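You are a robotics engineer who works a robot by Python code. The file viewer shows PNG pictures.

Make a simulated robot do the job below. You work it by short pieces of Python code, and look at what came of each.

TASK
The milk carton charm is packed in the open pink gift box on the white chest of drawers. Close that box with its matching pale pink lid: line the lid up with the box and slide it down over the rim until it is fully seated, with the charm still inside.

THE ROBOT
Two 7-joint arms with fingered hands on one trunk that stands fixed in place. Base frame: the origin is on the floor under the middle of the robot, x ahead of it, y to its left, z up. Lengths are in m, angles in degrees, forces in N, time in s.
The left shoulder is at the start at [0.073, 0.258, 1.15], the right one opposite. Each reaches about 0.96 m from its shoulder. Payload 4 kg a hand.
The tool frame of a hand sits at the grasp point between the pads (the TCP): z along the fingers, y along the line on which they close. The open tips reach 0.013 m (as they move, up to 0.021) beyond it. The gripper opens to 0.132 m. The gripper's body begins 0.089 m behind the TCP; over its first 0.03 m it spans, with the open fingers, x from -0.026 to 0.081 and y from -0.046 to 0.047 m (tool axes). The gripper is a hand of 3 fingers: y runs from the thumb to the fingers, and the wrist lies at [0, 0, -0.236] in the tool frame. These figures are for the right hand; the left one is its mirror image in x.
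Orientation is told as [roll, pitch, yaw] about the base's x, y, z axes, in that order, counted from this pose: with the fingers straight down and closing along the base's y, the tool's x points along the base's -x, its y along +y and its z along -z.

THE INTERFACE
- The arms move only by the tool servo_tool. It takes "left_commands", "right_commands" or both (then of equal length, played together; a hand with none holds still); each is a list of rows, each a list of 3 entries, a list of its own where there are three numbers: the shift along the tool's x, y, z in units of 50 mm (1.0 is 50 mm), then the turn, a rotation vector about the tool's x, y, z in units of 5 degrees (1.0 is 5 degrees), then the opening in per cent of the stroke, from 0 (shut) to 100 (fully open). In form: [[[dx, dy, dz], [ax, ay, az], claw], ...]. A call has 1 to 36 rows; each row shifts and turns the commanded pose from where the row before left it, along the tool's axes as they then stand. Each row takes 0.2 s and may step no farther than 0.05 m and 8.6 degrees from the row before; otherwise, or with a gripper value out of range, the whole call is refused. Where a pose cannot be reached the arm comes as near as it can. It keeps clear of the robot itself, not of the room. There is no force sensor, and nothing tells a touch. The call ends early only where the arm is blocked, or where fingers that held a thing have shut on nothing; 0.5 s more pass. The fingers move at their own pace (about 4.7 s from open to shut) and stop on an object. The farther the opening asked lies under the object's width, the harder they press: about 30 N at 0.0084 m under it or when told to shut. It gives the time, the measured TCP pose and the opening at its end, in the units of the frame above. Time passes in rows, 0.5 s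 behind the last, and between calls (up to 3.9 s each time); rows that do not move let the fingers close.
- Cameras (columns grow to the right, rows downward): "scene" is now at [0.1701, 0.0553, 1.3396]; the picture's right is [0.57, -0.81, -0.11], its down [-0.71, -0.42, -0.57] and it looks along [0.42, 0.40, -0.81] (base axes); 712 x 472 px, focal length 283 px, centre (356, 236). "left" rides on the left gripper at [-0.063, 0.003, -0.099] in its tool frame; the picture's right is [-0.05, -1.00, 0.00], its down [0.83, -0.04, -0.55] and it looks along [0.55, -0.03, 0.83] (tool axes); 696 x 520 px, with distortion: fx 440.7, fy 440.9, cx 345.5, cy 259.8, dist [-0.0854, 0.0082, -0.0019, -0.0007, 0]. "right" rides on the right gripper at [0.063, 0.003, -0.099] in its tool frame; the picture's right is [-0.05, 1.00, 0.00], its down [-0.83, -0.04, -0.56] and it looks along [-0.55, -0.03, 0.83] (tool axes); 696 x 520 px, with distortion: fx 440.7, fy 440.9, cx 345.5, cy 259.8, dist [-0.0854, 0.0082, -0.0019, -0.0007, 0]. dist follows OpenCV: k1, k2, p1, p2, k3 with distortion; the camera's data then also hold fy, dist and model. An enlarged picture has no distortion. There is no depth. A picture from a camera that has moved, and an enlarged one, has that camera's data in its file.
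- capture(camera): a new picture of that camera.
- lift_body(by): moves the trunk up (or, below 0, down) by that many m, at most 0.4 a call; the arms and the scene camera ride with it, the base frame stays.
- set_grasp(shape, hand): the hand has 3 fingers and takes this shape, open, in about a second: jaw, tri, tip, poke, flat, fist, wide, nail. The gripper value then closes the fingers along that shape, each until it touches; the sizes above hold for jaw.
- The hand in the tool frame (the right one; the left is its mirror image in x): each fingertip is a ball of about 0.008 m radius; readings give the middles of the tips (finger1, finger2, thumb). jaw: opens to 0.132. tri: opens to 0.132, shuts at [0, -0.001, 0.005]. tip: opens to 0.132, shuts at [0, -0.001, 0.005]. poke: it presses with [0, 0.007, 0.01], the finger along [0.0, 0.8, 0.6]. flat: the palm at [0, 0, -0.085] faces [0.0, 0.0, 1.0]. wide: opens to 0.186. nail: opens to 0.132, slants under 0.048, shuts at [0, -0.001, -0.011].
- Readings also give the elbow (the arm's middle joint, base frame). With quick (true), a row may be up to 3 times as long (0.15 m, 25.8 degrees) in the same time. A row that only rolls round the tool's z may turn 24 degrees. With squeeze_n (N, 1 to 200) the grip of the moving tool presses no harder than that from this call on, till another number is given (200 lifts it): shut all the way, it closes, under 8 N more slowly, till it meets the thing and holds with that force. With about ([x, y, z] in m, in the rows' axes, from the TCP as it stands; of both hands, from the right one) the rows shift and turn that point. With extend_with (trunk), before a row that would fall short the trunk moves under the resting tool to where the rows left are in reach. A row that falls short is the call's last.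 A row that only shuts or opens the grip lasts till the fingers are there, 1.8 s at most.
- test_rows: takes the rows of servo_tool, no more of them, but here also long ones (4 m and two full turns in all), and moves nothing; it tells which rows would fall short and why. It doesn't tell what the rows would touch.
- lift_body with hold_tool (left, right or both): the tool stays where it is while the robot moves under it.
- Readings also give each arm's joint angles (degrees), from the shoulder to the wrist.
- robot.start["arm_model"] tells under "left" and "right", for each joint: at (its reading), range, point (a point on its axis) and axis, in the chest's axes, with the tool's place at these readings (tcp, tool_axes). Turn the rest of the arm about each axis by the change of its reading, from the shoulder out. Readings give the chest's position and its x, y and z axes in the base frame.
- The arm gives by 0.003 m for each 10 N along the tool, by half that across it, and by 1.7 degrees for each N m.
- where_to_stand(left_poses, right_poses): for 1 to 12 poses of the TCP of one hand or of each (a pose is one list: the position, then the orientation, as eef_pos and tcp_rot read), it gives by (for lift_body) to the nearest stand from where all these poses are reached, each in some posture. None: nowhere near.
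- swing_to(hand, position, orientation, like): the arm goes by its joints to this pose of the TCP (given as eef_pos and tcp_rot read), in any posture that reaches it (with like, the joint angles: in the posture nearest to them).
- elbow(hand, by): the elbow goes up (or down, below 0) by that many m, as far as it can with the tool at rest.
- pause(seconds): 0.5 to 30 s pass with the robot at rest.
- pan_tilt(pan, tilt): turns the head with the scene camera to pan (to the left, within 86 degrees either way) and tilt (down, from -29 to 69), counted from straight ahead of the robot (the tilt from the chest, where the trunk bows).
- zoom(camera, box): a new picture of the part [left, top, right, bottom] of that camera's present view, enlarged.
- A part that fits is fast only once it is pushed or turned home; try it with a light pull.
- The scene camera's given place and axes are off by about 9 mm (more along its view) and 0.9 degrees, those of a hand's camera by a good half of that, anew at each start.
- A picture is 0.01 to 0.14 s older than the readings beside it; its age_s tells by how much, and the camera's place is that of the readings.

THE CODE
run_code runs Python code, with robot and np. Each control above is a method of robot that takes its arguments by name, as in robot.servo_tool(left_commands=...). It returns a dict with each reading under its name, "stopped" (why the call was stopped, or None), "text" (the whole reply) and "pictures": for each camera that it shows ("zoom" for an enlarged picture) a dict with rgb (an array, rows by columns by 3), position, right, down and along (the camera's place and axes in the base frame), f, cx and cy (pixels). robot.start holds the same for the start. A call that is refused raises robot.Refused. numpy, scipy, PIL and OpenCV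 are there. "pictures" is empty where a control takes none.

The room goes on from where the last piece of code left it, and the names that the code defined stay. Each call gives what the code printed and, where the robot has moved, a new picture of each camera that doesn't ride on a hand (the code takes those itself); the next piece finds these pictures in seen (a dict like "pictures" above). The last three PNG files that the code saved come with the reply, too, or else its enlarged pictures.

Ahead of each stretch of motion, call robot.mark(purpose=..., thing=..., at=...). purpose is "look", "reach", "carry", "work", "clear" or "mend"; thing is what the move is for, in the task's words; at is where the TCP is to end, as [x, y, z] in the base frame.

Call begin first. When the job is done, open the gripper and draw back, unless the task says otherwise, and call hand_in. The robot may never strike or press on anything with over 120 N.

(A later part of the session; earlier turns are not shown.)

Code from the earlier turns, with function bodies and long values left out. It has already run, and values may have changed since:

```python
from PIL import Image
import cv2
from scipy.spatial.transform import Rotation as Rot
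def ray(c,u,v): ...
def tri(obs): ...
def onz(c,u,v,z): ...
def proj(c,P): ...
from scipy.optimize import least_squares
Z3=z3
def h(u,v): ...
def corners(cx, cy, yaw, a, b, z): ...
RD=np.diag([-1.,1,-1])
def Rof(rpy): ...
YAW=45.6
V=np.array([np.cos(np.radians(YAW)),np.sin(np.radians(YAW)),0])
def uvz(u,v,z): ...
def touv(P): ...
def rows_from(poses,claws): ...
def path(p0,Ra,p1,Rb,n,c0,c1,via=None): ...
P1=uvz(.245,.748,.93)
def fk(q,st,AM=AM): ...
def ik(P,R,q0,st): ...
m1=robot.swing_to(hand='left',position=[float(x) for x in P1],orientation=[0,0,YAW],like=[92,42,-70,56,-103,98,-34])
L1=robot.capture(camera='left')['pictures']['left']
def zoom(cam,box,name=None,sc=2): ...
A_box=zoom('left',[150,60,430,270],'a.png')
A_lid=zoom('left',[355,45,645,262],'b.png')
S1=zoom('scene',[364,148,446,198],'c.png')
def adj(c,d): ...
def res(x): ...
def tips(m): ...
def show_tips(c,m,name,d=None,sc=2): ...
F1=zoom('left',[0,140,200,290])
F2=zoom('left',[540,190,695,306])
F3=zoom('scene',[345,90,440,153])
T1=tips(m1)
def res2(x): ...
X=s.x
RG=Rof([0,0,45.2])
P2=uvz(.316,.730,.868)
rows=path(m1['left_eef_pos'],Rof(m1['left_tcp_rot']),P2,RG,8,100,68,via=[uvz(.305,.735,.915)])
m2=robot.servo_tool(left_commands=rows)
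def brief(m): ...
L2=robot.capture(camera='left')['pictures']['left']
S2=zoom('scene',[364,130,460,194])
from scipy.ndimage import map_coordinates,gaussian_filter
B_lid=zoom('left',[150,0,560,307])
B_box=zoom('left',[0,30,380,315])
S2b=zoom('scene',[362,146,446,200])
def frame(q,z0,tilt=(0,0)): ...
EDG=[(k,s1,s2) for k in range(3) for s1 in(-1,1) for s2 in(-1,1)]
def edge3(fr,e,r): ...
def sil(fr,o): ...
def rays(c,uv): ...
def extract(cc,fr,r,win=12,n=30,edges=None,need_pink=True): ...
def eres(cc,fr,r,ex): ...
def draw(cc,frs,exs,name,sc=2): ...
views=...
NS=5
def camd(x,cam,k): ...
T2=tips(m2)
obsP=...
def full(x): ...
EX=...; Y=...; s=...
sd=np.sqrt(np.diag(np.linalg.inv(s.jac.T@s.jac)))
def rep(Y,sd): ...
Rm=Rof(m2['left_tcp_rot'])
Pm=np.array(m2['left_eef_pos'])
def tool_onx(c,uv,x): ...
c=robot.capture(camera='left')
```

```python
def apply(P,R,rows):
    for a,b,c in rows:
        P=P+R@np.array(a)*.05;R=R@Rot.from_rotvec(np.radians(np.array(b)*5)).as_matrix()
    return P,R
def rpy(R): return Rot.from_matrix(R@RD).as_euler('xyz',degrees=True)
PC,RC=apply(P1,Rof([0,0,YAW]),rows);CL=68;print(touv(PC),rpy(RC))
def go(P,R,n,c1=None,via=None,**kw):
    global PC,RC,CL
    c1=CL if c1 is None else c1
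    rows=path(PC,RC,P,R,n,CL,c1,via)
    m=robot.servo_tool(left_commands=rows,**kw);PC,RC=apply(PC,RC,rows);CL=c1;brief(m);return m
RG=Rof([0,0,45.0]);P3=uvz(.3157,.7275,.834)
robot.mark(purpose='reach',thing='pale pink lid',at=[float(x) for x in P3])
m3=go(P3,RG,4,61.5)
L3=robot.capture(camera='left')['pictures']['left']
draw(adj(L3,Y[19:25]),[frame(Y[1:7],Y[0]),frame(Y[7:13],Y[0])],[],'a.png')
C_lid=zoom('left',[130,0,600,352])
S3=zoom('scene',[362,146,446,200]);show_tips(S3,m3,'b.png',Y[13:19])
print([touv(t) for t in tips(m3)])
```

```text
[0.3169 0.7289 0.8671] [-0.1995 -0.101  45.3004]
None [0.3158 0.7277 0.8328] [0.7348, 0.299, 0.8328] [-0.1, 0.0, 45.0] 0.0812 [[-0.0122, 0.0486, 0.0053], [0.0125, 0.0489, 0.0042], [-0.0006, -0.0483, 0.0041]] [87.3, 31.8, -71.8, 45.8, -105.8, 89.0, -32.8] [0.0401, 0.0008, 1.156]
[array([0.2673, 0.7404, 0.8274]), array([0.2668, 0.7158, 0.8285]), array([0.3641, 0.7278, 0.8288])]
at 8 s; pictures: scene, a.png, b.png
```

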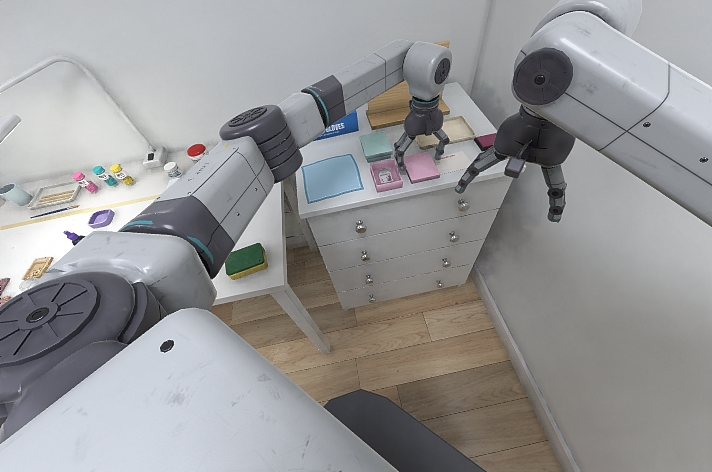

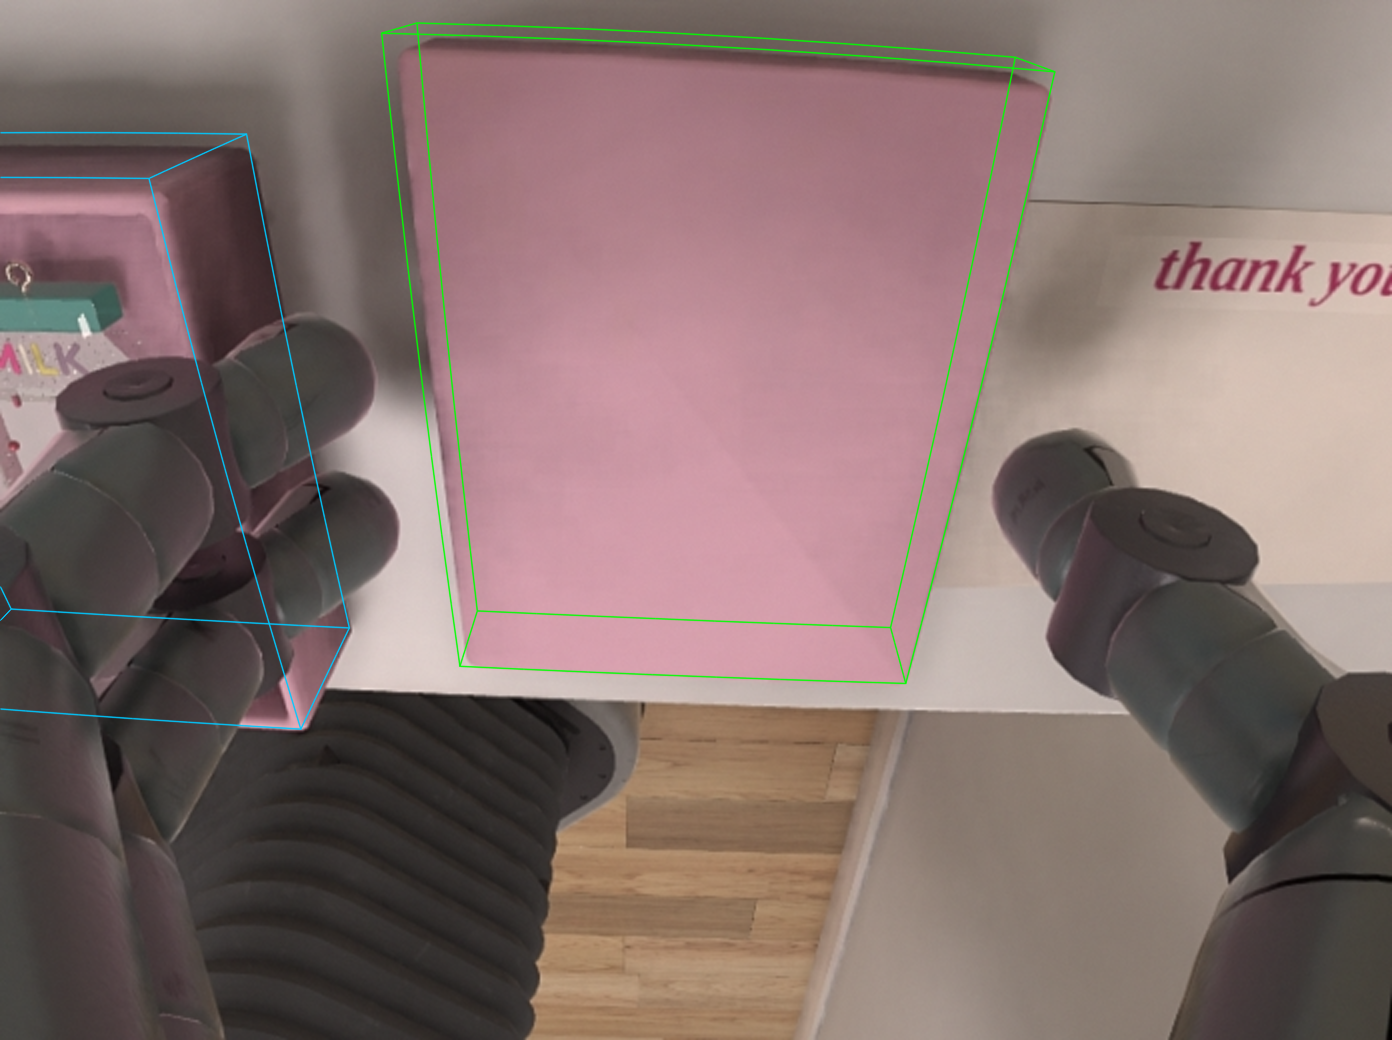

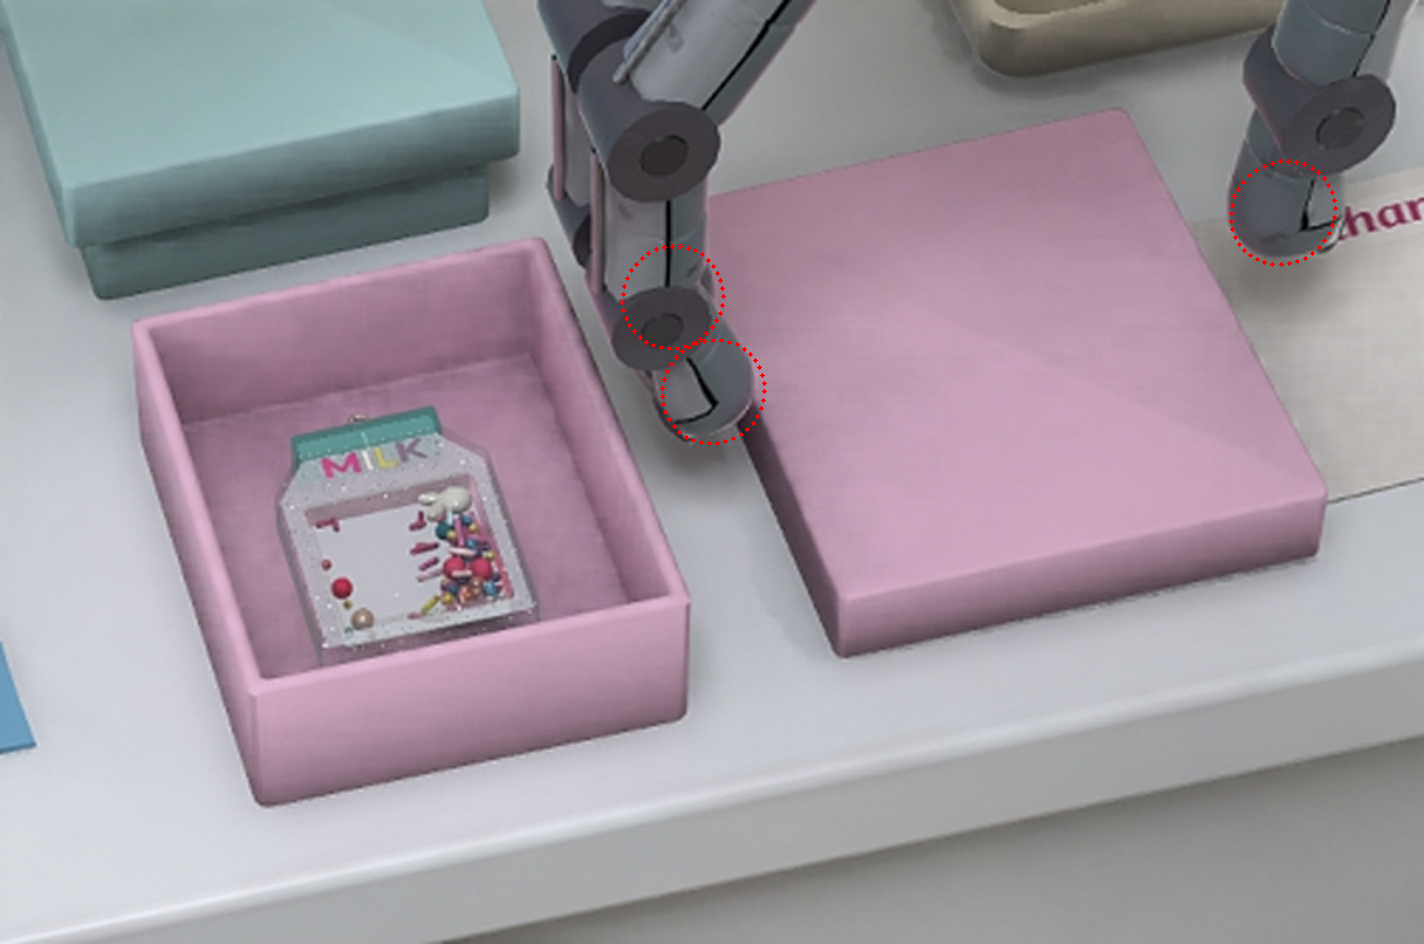

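```python
C_box=zoom('left',[0,40,450,377])
views+=[('s',5,S3,'lid'),('s',5,S3,'box'),('l',6,C_lid,'lid'),('l',6,C_box,'box')];NS=7
T3=tips(m3)
obsP+=[('s',5,S3,T3[1],h(701,386),3),('s',5,S3,T3[2],h(1281,205),3),('l',6,L3,T3[0],h(309,376),4),('l',6,L3,T3[1],h(341,526),4),('l',6,L3,T3[2],h(1058,492),4)]
Y=np.r_[Y,np.zeros(12)]
for win in (16,6):
    EX=[extract(adj(c,camd(Y,cam,k)),frame(Y[1:7] if n=='lid' else Y[7:13],Y[0]),Y[25],win) for cam,k,c,n in views]
    s=least_squares(full,Y,x_scale='jac',max_nfev=40);Y=s.x
sd=np.sqrt(np.diag(np.linalg.inv(s.jac.T@s.jac)));rep(Y,sd);print(s.fun.std())
def true_tcp(c,m,dfull,dmount):
    a=adj(c,dfull);b=adj(c,dmount);Ma=np.array([a['right'],a['down'],a['along']]).T;Mb=np.array([b['right'],b['down'],b['along']]).T
    D=Ma@Mb.T;return a['position']+D@(np.array(m['left_eef_pos'])-b['position']),D@Rof(m['left_tcp_rot'])
for c,m,k in ((L1,m1,3),(L2,m2,4),(L3,m3,6)):
    P,R=true_tcp(c,m,camd(Y,'l',k),Y[19:25]);print(touv(P),rpy(R),'lid in tool',R.T@(np.r_[Y[1:3],Y[0]]-P))
draw(adj(C_lid,camd(Y,'l',6)),[frame(Y[1:7],Y[0]),frame(Y[7:13],Y[0])],[EX[12]],'a.png')
```

```text
0.8004525239572597 0.0006230848860249778 0.0018637814621650644
[  0.7349   0.2977 -45.0448   0.0395   0.0494   0.0151] [0.3168 0.7269 0.    ] [0.0005 0.0004 0.1839 0.0002 0.0002 0.0002]
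[  0.6571   0.3612 -45.02     0.0349   0.0451   0.0264] [0.2167 0.7178 0.    ]
[  0.548   -1.6563 -17.5435   0.4228   0.1974   0.1104] [ 1.0924  0.4847  4.6772 -0.0376 -0.4368 -0.2063]
[[-0.1249 -0.444  -0.1745 -0.0249  0.0168 -0.0118]
 [ 0.053  -0.1683  0.07   -0.0069 -0.0015  0.015 ]
 [ 0.0151  0.4312  0.0913  0.044  -0.      0.0182]
 [ 0.4192  0.3169  0.7394 -0.0879  0.056   0.0178]
 [ 0.0685  0.3431  0.0448  0.0382 -0.1384  0.0186]
 [ 0.0691  0.1438 -0.0855  0.0122 -0.004  -0.0151]
 [-0.5437 -0.6941 -0.7437  0.0557  0.004  -0.0622]]
0.39313876121183733
[0.245  0.7486 0.9308] [ 0.1392  0.1848 45.5167] lid in tool [ 0.0211 -0.0722  0.1302]
[0.3173 0.7282 0.8673] [-0.0932 -0.1327 45.4078] lid in tool [0.0014 0.0006 0.0669]
[0.3152 0.7288 0.833 ] [-0.066  -0.0541 45.0539] lid in tool [ 0.0019 -0.0015  0.0325]
at 8 s; pictures: a.png
```

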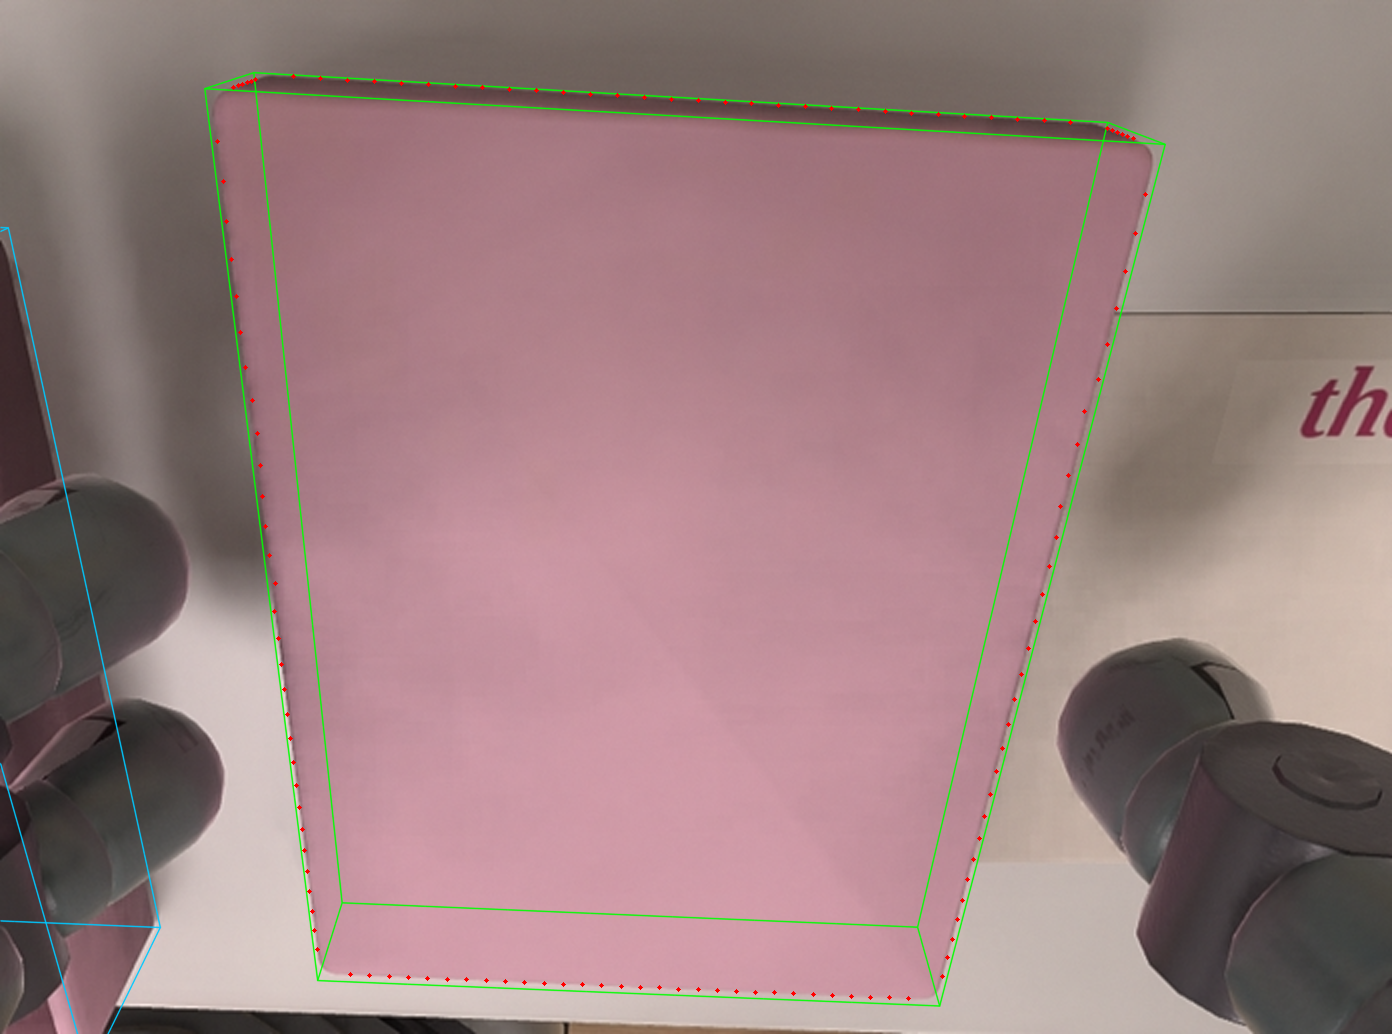

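```python
P4=PC+uvz(.0017,-.0015,-.0173)
robot.mark(purpose='reach',thing='pale pink lid',at=[float(x) for x in P4])
rows=path(PC,RC,P4,RG,5,CL,CL,via=[PC+uvz(.002,-.0015,-.002)])+[[[0,0,0],[0,0,0],CL],[[0,0,0],[0,0,0],50]]+[[[0,0,0],[0,0,0],50]]
m4=robot.servo_tool(left_commands=rows,squeeze_n=12);PC,RC=apply(PC,RC,rows);CL=50;brief(m4)
L4=robot.capture(camera='left')['pictures']['left']
draw(adj(L4,Y[19:25]),[frame(Y[1:7],Y[0]),frame(Y[7:13],Y[0])],[],'a.png')
D_lid=zoom('left',[100,0,620,390]);D_box=zoom('left',[0,40,450,377])
S4=zoom('scene',[362,146,446,200]);draw(adj(S4,camd(Y,'s',5)),[frame(Y[1:7],Y[0]),frame(Y[7:13],Y[0])],[],'b.png')
```

```text
None [0.3176 0.7252 0.8168] [0.7343, 0.2959, 0.8168] [-0.2, 0.0, 45.0] 0.074 [[-0.0122, 0.0451, 0.0049], [0.0118, 0.0442, 0.0054], [0.0003, -0.0463, 0.0044]] [86.2, 31.2, -72.1, 45.0, -106.0, 87.5, -32.8] [0.0401, 0.0007, 1.156]
at 10 s; pictures: scene, a.png, b.png
```

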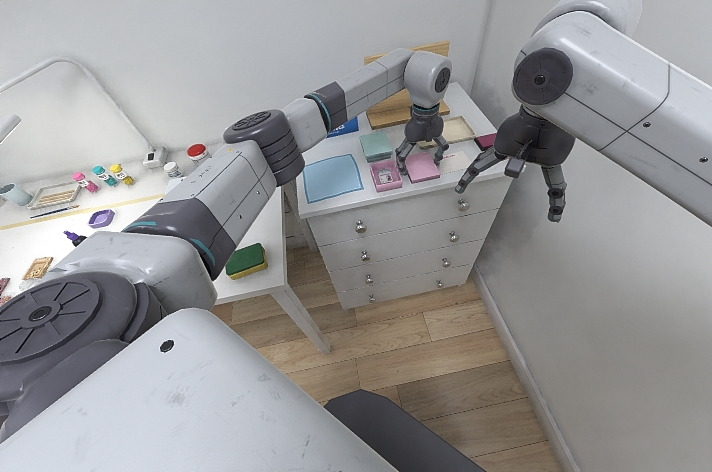

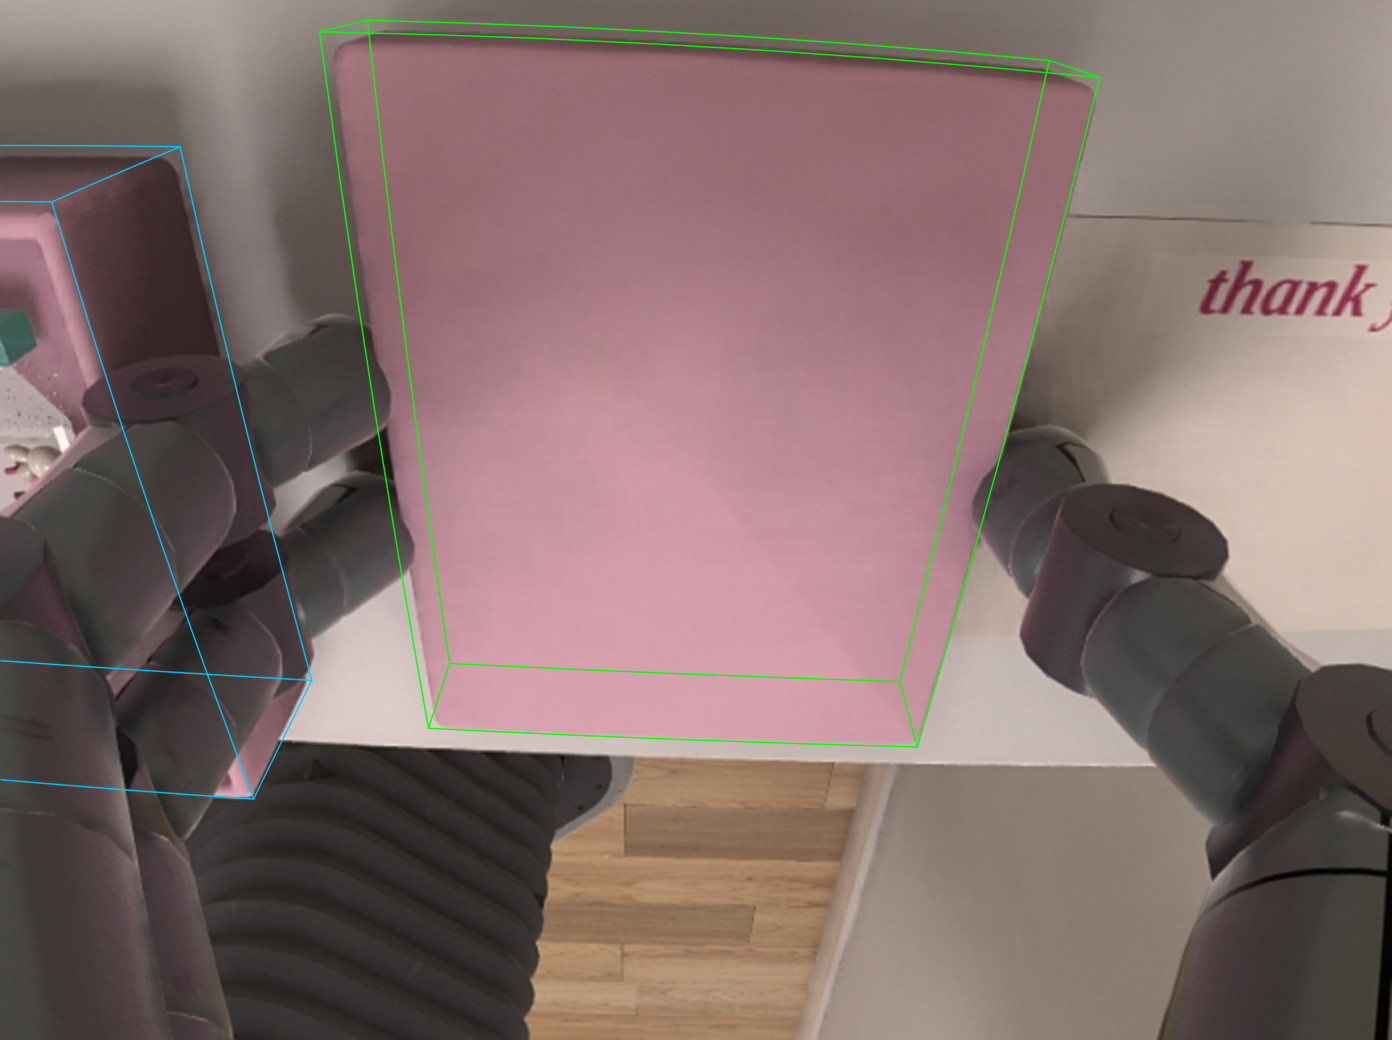

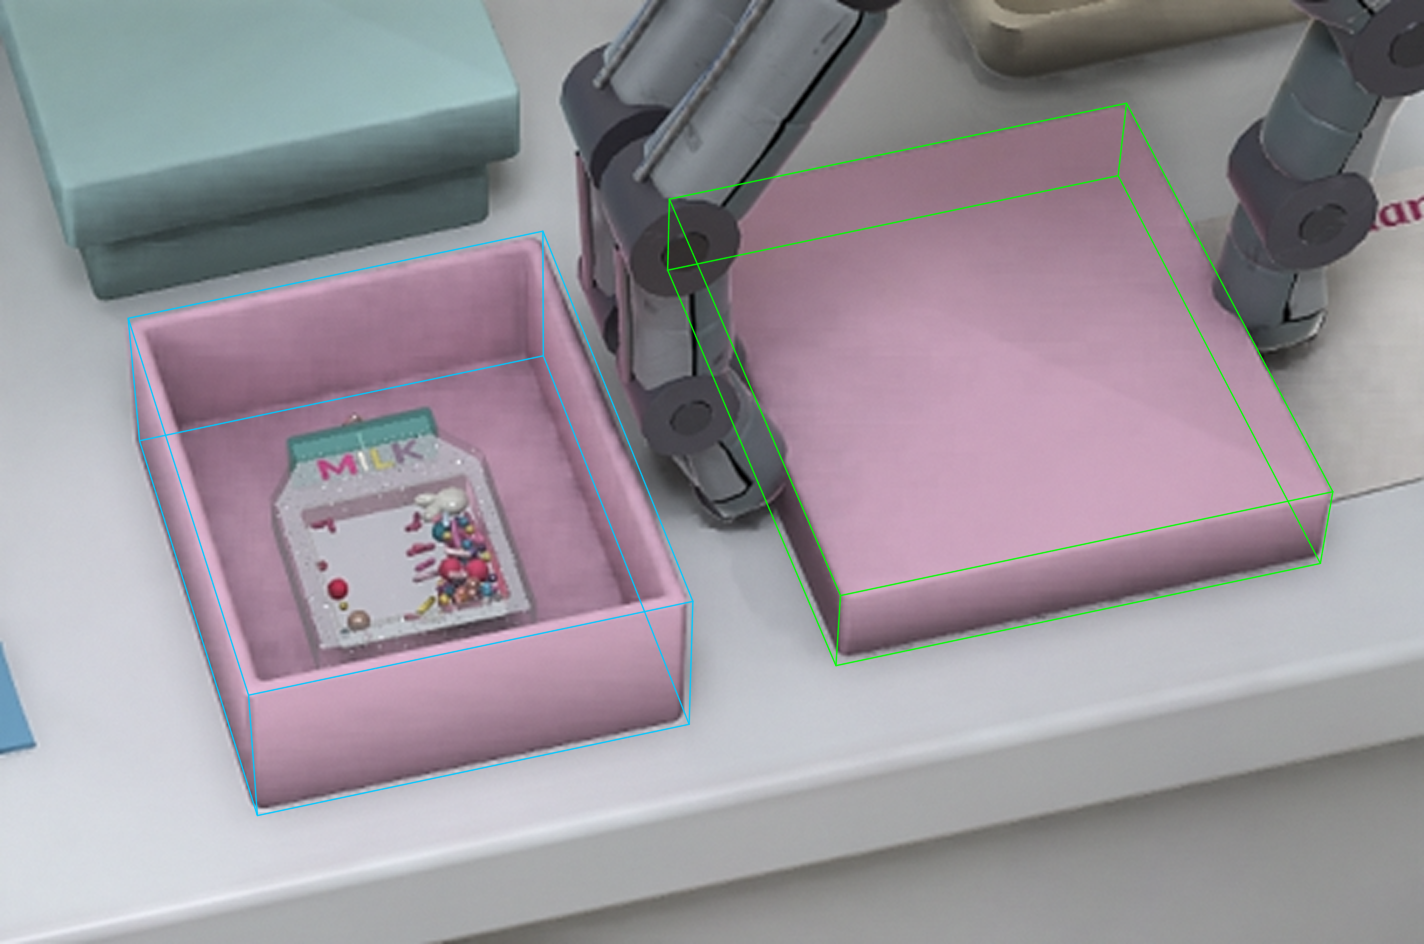

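```python
def fitobj(obs,q,z0,free,win=(14,5),tilt=(0,0),edges=None):
    # obs: adjusted cameras ; parameters x,y,yaw,z0,tiltx,tilty
    p=np.r_[q[0],q[1],q[2],z0,tilt];free=list(free)
    mk=lambda p:frame(np.r_[p[:3],q[3:]],p[3],p[4:6])
    for w in win:
        ex=[extract(c,mk(p),Y[25],w,edges=None if edges is None else edges[i]) for i,c in enumerate(obs)]
        def f(x):
            pp=p.copy();pp[free]=x;return np.concatenate([eres(c,mk(pp),Y[25],e) for c,e in zip(obs,ex)])
        s=least_squares(f,p[free],x_scale='jac',loss='cauchy',f_scale=.15);p[free]=s.x
    return p,mk(p),ex,np.median(np.abs(s.fun))
for S_ in (S3,S4):
    pb,fb,ex,e=fitobj([adj(S_,camd(Y,'s',5))],Y[7:13],Y[0],[0,1,2]);pl,fl,ex,e2=fitobj([adj(S_,camd(Y,'s',5))],Y[1:7],Y[0],[0,1,2])
    print(touv(fb[0]),pb[2],e,touv(fl[0]),pl[2],e2)
dlt=fb[0]-fl[0];dlt[2]=0;print(touv(dlt))
P5=PC+dlt+[0,0,.036]
robot.mark(purpose='carry',thing='pale pink lid',at=[float(x) for x in P5])
up=np.array([0,0,1.])
wp=[(0,0),(0,.003),(0,.010),(0,.020),(.01,.031),(.07,.041),(.2,.048),(.38,.051),(.58,.051),(.76,.049),(.9,.045),(.98,.040),(1,.036)]
rows=rows_from([(PC+dlt*a+up*b,RC) for a,b in wp],[CL]*12)
m5=robot.servo_tool(left_commands=rows);PC,RC=apply(PC,RC,rows);brief(m5)
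L5=robot.capture(camera='left')['pictures']['left']
draw(adj(L5,Y[19:25]),[fb],[],'a.png')
E_lid=zoom('left',[100,0,620,390])
S5=zoom('scene',[352,144,430,196],'b.png')
```

```text
[0.2167 0.7178 0.8137] -45.030263935378684 0.03894456269339986 [0.3168 0.7269 0.808 ] -45.08129569850239 0.1001361674194364
[0.216  0.7179 0.8137] -44.94117148961369 0.0552584261547973 [0.3172 0.7273 0.808 ] -44.9975807809749 0.09470064923051297
[-0.1013 -0.0094  0.    ]
None [0.2161 0.7153 0.8529] [0.6549, 0.3599, 0.8529] [0.2, -0.1, 45.0] 0.074 [[-0.0122, 0.0451, 0.0049], [0.0118, 0.0442, 0.0054], [0.0003, -0.0463, 0.0044]] [84.0, 50.6, -70.7, 70.0, -102.4, 91.7, -27.7] [0.0398, 0.0012, 1.156]
at 13 s; pictures: scene, a.png, b.png
```

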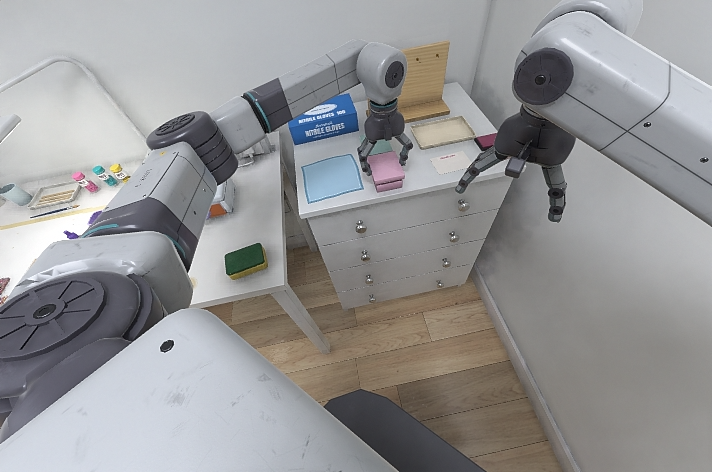

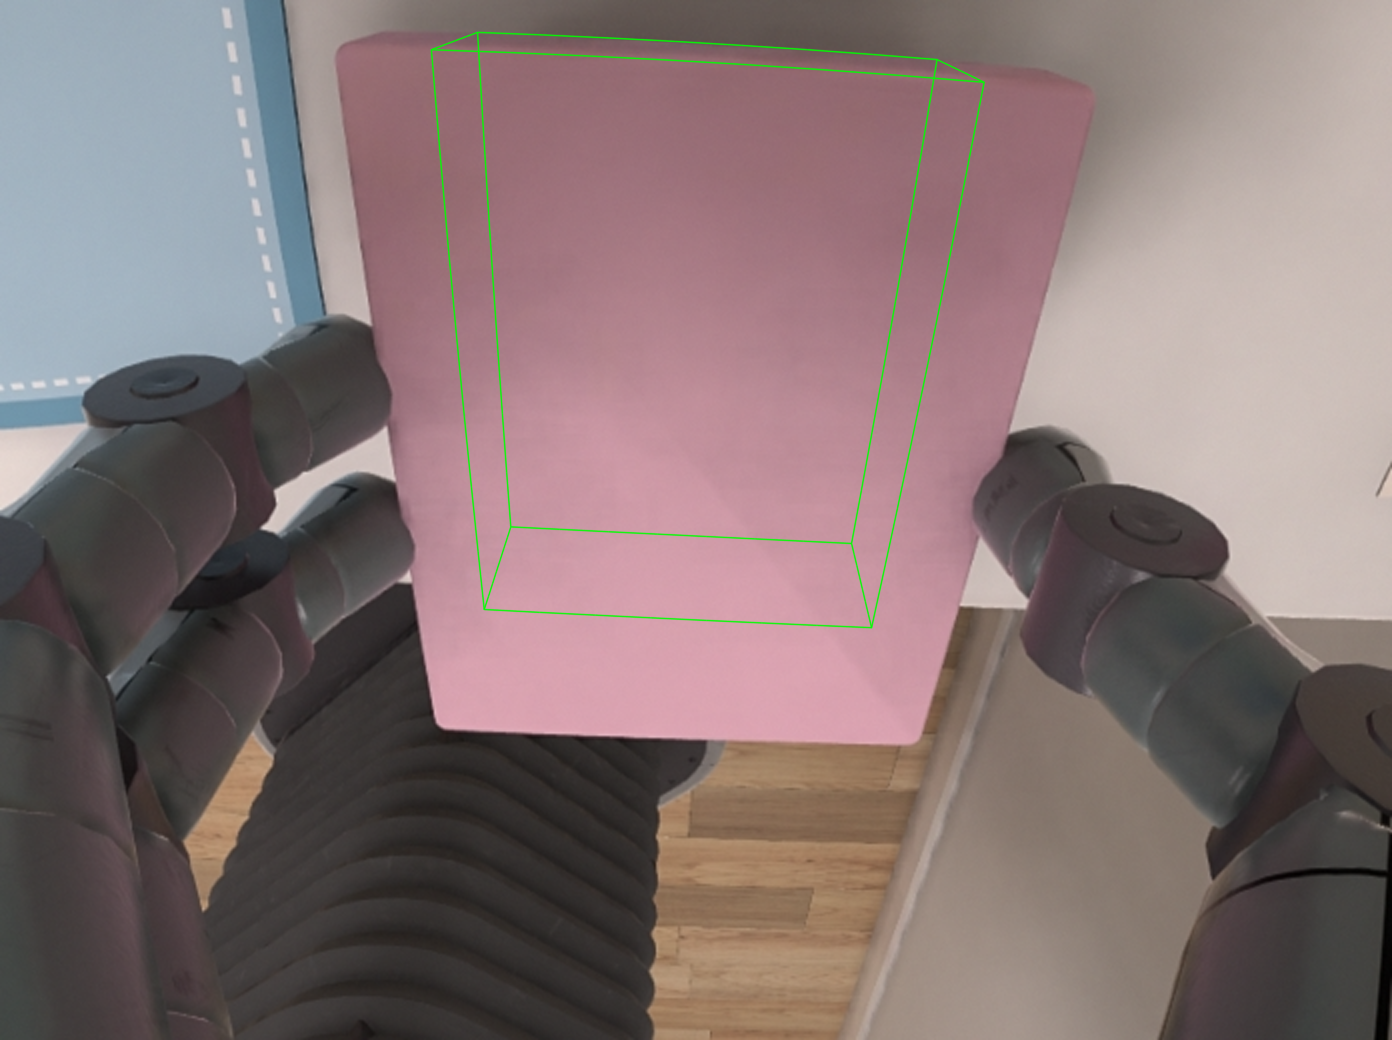

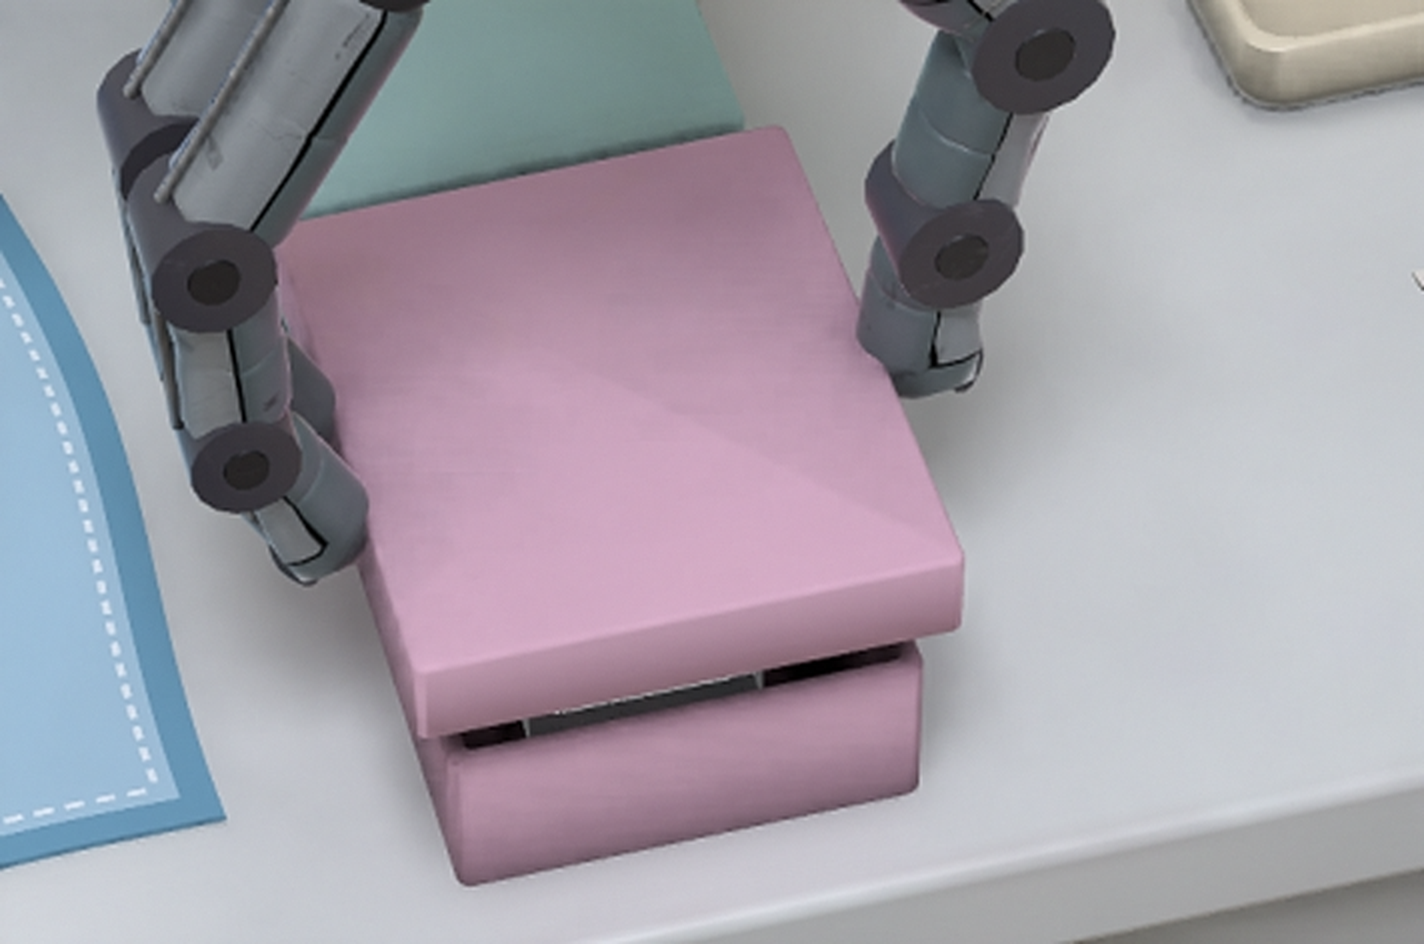

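```python
c5=adj(S5,camd(Y,'s',1))
qb=np.r_[pb[:3],Y[10:13]];ql=np.r_[pb[:3],Y[4:7]]
print(sil(fb,c5['position']))
eb=[(0,-1,-1),(1,-1,-1),(2,1,-1)]
pb5,fb5,exb,e=fitobj([c5],qb,Y[0],[0,1,2],win=(8,4),edges=[eb]);print('box',touv(fb5[0]),pb5[2],e)
for free in ([0,1,2],[0,1,2,3],[0,1,2,4,5]):
    pl5,fl5,exl,e=fitobj([c5],ql,Y[0]+.036,free,win=(8,4));print('lid',touv(fl5[0]),pl5[2:],e,touv(fl5[0]-fb5[0]))
pl5,fl5,exl,e=fitobj([c5],ql,Y[0]+.036,[0,1,2],win=(8,4))
draw(c5,[fl5,fb5],[exl,exb],'a.png')
# lid in the hand camera, before and after the carry
for c,m,q,z0 in ((D_lid,m4,Y[1:7],Y[0]),(E_lid,m5,ql,Y[0]+.036)):
    p_,f_,ex_,e=fitobj([adj(c,Y[19:25])],q,z0,range(6));R=Rof(m['left_tcp_rot'])
    print(touv(f_[0]),p_[2:],R.T@(f_[0]-m['left_eef_pos']),R.T@f_[1][:,2],e)
R5=zoom('right',[500,230,696,377],'b.png',1)
```

```text
[(0, -1, -1), (0, 1, 1), (1, -1, -1), (1, 1, 1), (2, -1, 1), (2, 1, -1)]
box [0.2161 0.718  0.8137] -44.91064813670945 0.02555777243271832
lid [0.2156 0.7174 0.844 ] [-45.4712   0.8365   0.       0.    ] 0.0884177527069748 [-0.0005 -0.0005  0.0303]
lid [0.2147 0.7143 0.8466] [-45.437    0.8391   0.       0.    ] 0.07132402367786804 [-0.0014 -0.0036  0.033 ]
lid [0.2157 0.7172 0.844 ] [-45.1738   0.8365   0.2831   0.3603] 0.06730545097500228 [-0.0004 -0.0007  0.0303]
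Traceback (most recent call last):
  File "code19", line 10, in <module>
    draw(c5,[fl5,fb5],[exl,exb],'a.png')
    ~~~~^^^^^^^^^^^^^^^^^^^^^^^^^^^^^^^^
  File "code13", line 55, in draw
    for e,uv in ex:
        ^^^^
ValueError: too many values to unpack (expected 2)
at 13 s; pictures: none, as the robot has not moved
```

```python
draw(c5,[fl5,fb5],exl+exb,'a.png')
for c,m,q,z0 in ((D_lid,m4,Y[1:7],Y[0]),(E_lid,m5,ql,Y[0]+.036)):
    p_,f_,ex_,e=fitobj([adj(c,Y[19:25])],q,z0,range(6));R=Rof(m['left_tcp_rot'])
    print(touv(f_[0]),p_[2:],R.T@(f_[0]-m['left_eef_pos']),R.T@f_[1][:,2],e)
# chest front edge as seen by the hand camera at each stop
def edge_v(c,d,cols,v0):
    cc=adj(c,d);im=gaussian_filter(c['rgb'].astype(float),(.7,1.5,0))[...,2];out=[]
    for u in cols:
        vs=np.array([touv(onz(cc,u,v,Y[0]))[1] for v in range(200,450)]);vc=200+np.argmin(np.abs(vs-v0))
        g=-np.gradient(im[vc-10:vc+11,u]);i=np.argmax(g[2:-2])+2;w=np.clip(g[i-2:i+3],0,None)**2;v=vc-10+np.arange(i-2,i+3)@w/w.sum()
        P=onz(cc,u,v,Y[0]);out.append([(P[0]-P[1])/2**.5,(P[0]+P[1])/2**.5])
    return np.array(out).T
for nm,c,d,cols in (('1',L1,camd(Y,'l',3),[130,160,380,420,460]),('2',L2,camd(Y,'l',4),[220,260,340,380,420]),('3',L3,camd(Y,'l',6),[200,240,340,380,420]),('4',L4,Y[19:25],[200,240,340,380,420]),('5',L5,Y[19:25],[486,492,498,672,690])):
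    print(nm);print(edge_v(c,d,cols,.659))
print('cloth corner',touv(onz(adj(A_box,camd(Y,'l',3)),*h(155,672),Y[0])))
def cloth(c,d,rws,u0):
    cc=adj(c,d);im=gaussian_filter(c['rgb'].astype(float),(.7,.7,0))[...,0];out=[]
    for v,uc in zip(rws,u0):
        g=np.gradient(im[v,uc-8:uc+9]);i=np.argmax(g[2:-2])+2;w=np.clip(g[i-2:i+3],0,None)**2;u=uc-8+np.arange(i-2,i+3)@w/w.sum();out.append(touv(onz(cc,u,v,Y[0]))[:2])
    return np.array(out).T
print(cloth(L1,camd(Y,'l',3),[70,90,110,130,150,170],[158,160,163,166,170,173]));print(cloth(L5,Y[19:25],[10,40,70,100,120,140],[145,148,152,155,158,161]))
R5=zoom('right',[500,230,696,377],'b.png',1)
```

```text
[0.3175 0.7261 0.8082] [-45.0213   0.8007   0.4472   0.1846] [-0.0009  0.0001  0.0086] [ 0.0078 -0.0067 -0.9999] 0.023709588038848095
[0.2169 0.7165 0.8438] [-44.9645   0.8362   0.2717   0.8439] [-0.0012 -0.0008  0.0091] [ 0.003  -0.0112 -0.9999] 0.012790078853650435
1
[[0.1075 0.1265 0.2627 0.2876 0.3129]
 [0.6592 0.6591 0.6595 0.6596 0.6597]]
2
[[0.254  0.273  0.3108 0.3298 0.3489]
 [0.6595 0.6596 0.6598 0.66   0.66  ]]
3
[[0.2508 0.2673 0.3084 0.3248 0.3414]
 [0.6594 0.6596 0.6599 0.6599 0.6601]]
4
[[0.2579 0.2731 0.3109 0.326  0.3413]
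 [0.6586 0.6587 0.659  0.659  0.6591]]
5
[[0.2725 0.2752 0.2779 0.3608 0.3702]
 [0.6598 0.6597 0.6598 0.6604 0.6604]]
cloth corner [0.1501 0.6961 0.8005]
[[0.1514 0.151  0.1505 0.1501 0.1498 0.1499]
 [0.7639 0.7543 0.7442 0.7338 0.7228 0.7113]]
[[0.1523 0.1519 0.1515 0.1511 0.1509 0.1508]
 [0.7645 0.7559 0.7468 0.7372 0.7305 0.7235]]
at 13 s; pictures: a.png, b.png
```

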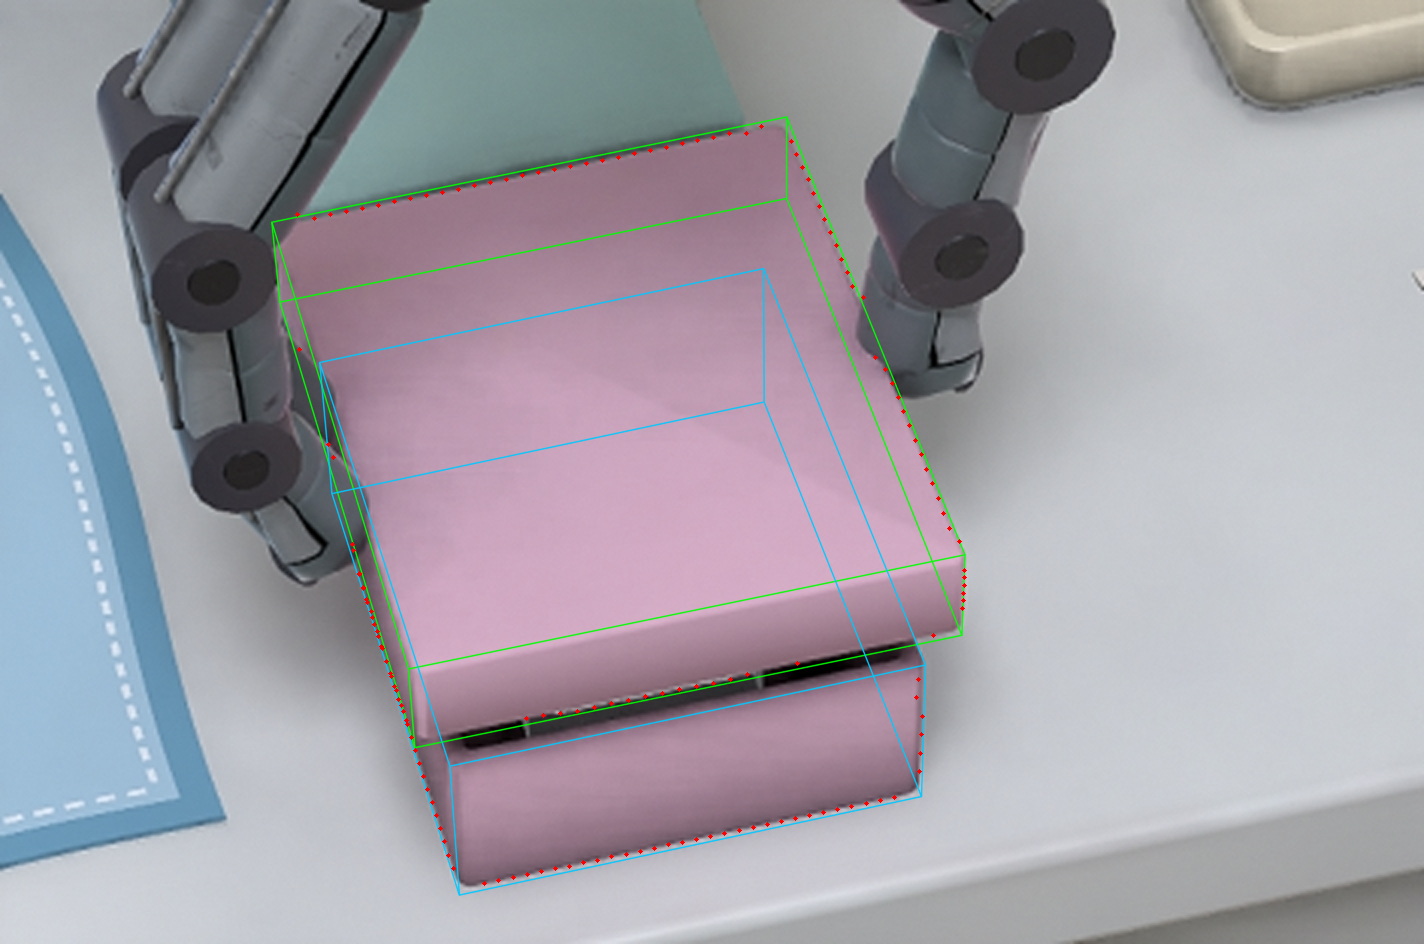

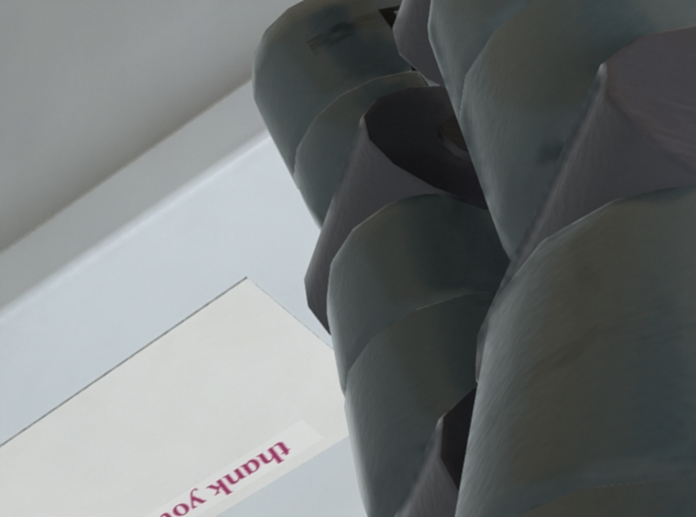

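```python
P6=PC+uvz(.0003,.0011,-.0145);R6=Rot.from_rotvec(np.radians(-.5*V+np.array([0,0,.12]))).as_matrix()@RC
robot.mark(purpose='carry',thing='pale pink lid',at=[float(x) for x in P6])
m6=go(P6,R6,7,via=[PC+uvz(.0004,.0015,-.001),PC+uvz(.0003,.0011,-.005)])
E6=zoom('left',[100,0,620,390],'b.png',1);L6=robot.capture(camera='left')['pictures']['left']
S6=zoom('scene',[352,144,430,196],'a.png');c6=adj(S6,camd(Y,'s',1))
def check(cs,ch,m,z0):
    pb_,fb_,exb,e=fitobj([cs],qb,Y[0],[0,1,2],win=(8,4),edges=[eb]);print('box',touv(fb_[0]),pb_[2],e)
    pl_,fl_,exl,e=fitobj([cs],ql,z0,[0,1,2],win=(8,4));print('lid',touv(fl_[0]),pl_[2:],e)
    p_,f_,ex_,e=fitobj([adj(ch,Y[19:25])],ql,z0,range(6));R=Rof(m['left_tcp_rot'])
    print('hand cam',touv(f_[0]),p_[2:],R.T@(f_[0]-m['left_eef_pos']),R.T@f_[1][:,2],e)
    M=np.array([ch['right'],ch['down'],ch['along']]);print('in camera',M@(f_[0]-ch['position']))
check(c5,E_lid,m5,Y[0]+.0365);check(c6,E6,m6,Y[0]+.022)
```

```text
None [0.217  0.7176 0.8384] [0.6571, 0.3609, 0.8384] [-0.3, 0.2, 45.0] 0.074 [[-0.0122, 0.0451, 0.0049], [0.0118, 0.0442, 0.0054], [0.0003, -0.0463, 0.0044]] [82.7, 50.5, -70.8, 69.2, -102.4, 89.9, -28.2] [0.0397, 0.0012, 1.156]
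box [0.2161 0.718  0.8137] -44.91064813670945 0.02555777243271832
lid [0.2154 0.7168 0.8445] [-45.4723   0.837    0.       0.    ] 0.09210950924187061
hand cam [0.2169 0.7165 0.8437] [-44.9499   0.8362   0.2846   0.8449] [-0.0011 -0.0008  0.0092] [ 0.0032 -0.0113 -0.9999] 0.015463837696253792
in camera [ 0.0007 -0.0087  0.1243]
box [0.2161 0.7178 0.8137] -44.93930120051829 0.03290359537589478
lid [0.2157 0.7178 0.83  ] [-45.031    0.8225   0.       0.    ] 0.07852074384998194
hand cam [0.2147 0.7176 0.8292] [-45.0704   0.8216   0.077    0.3116] [0.     0.0023 0.0092] [ 0.0048 -0.0107 -0.9999] 0.021035852930362815
in camera [ 0.0007 -0.0087  0.1243]
at 15 s; pictures: scene, b.png, a.png
```

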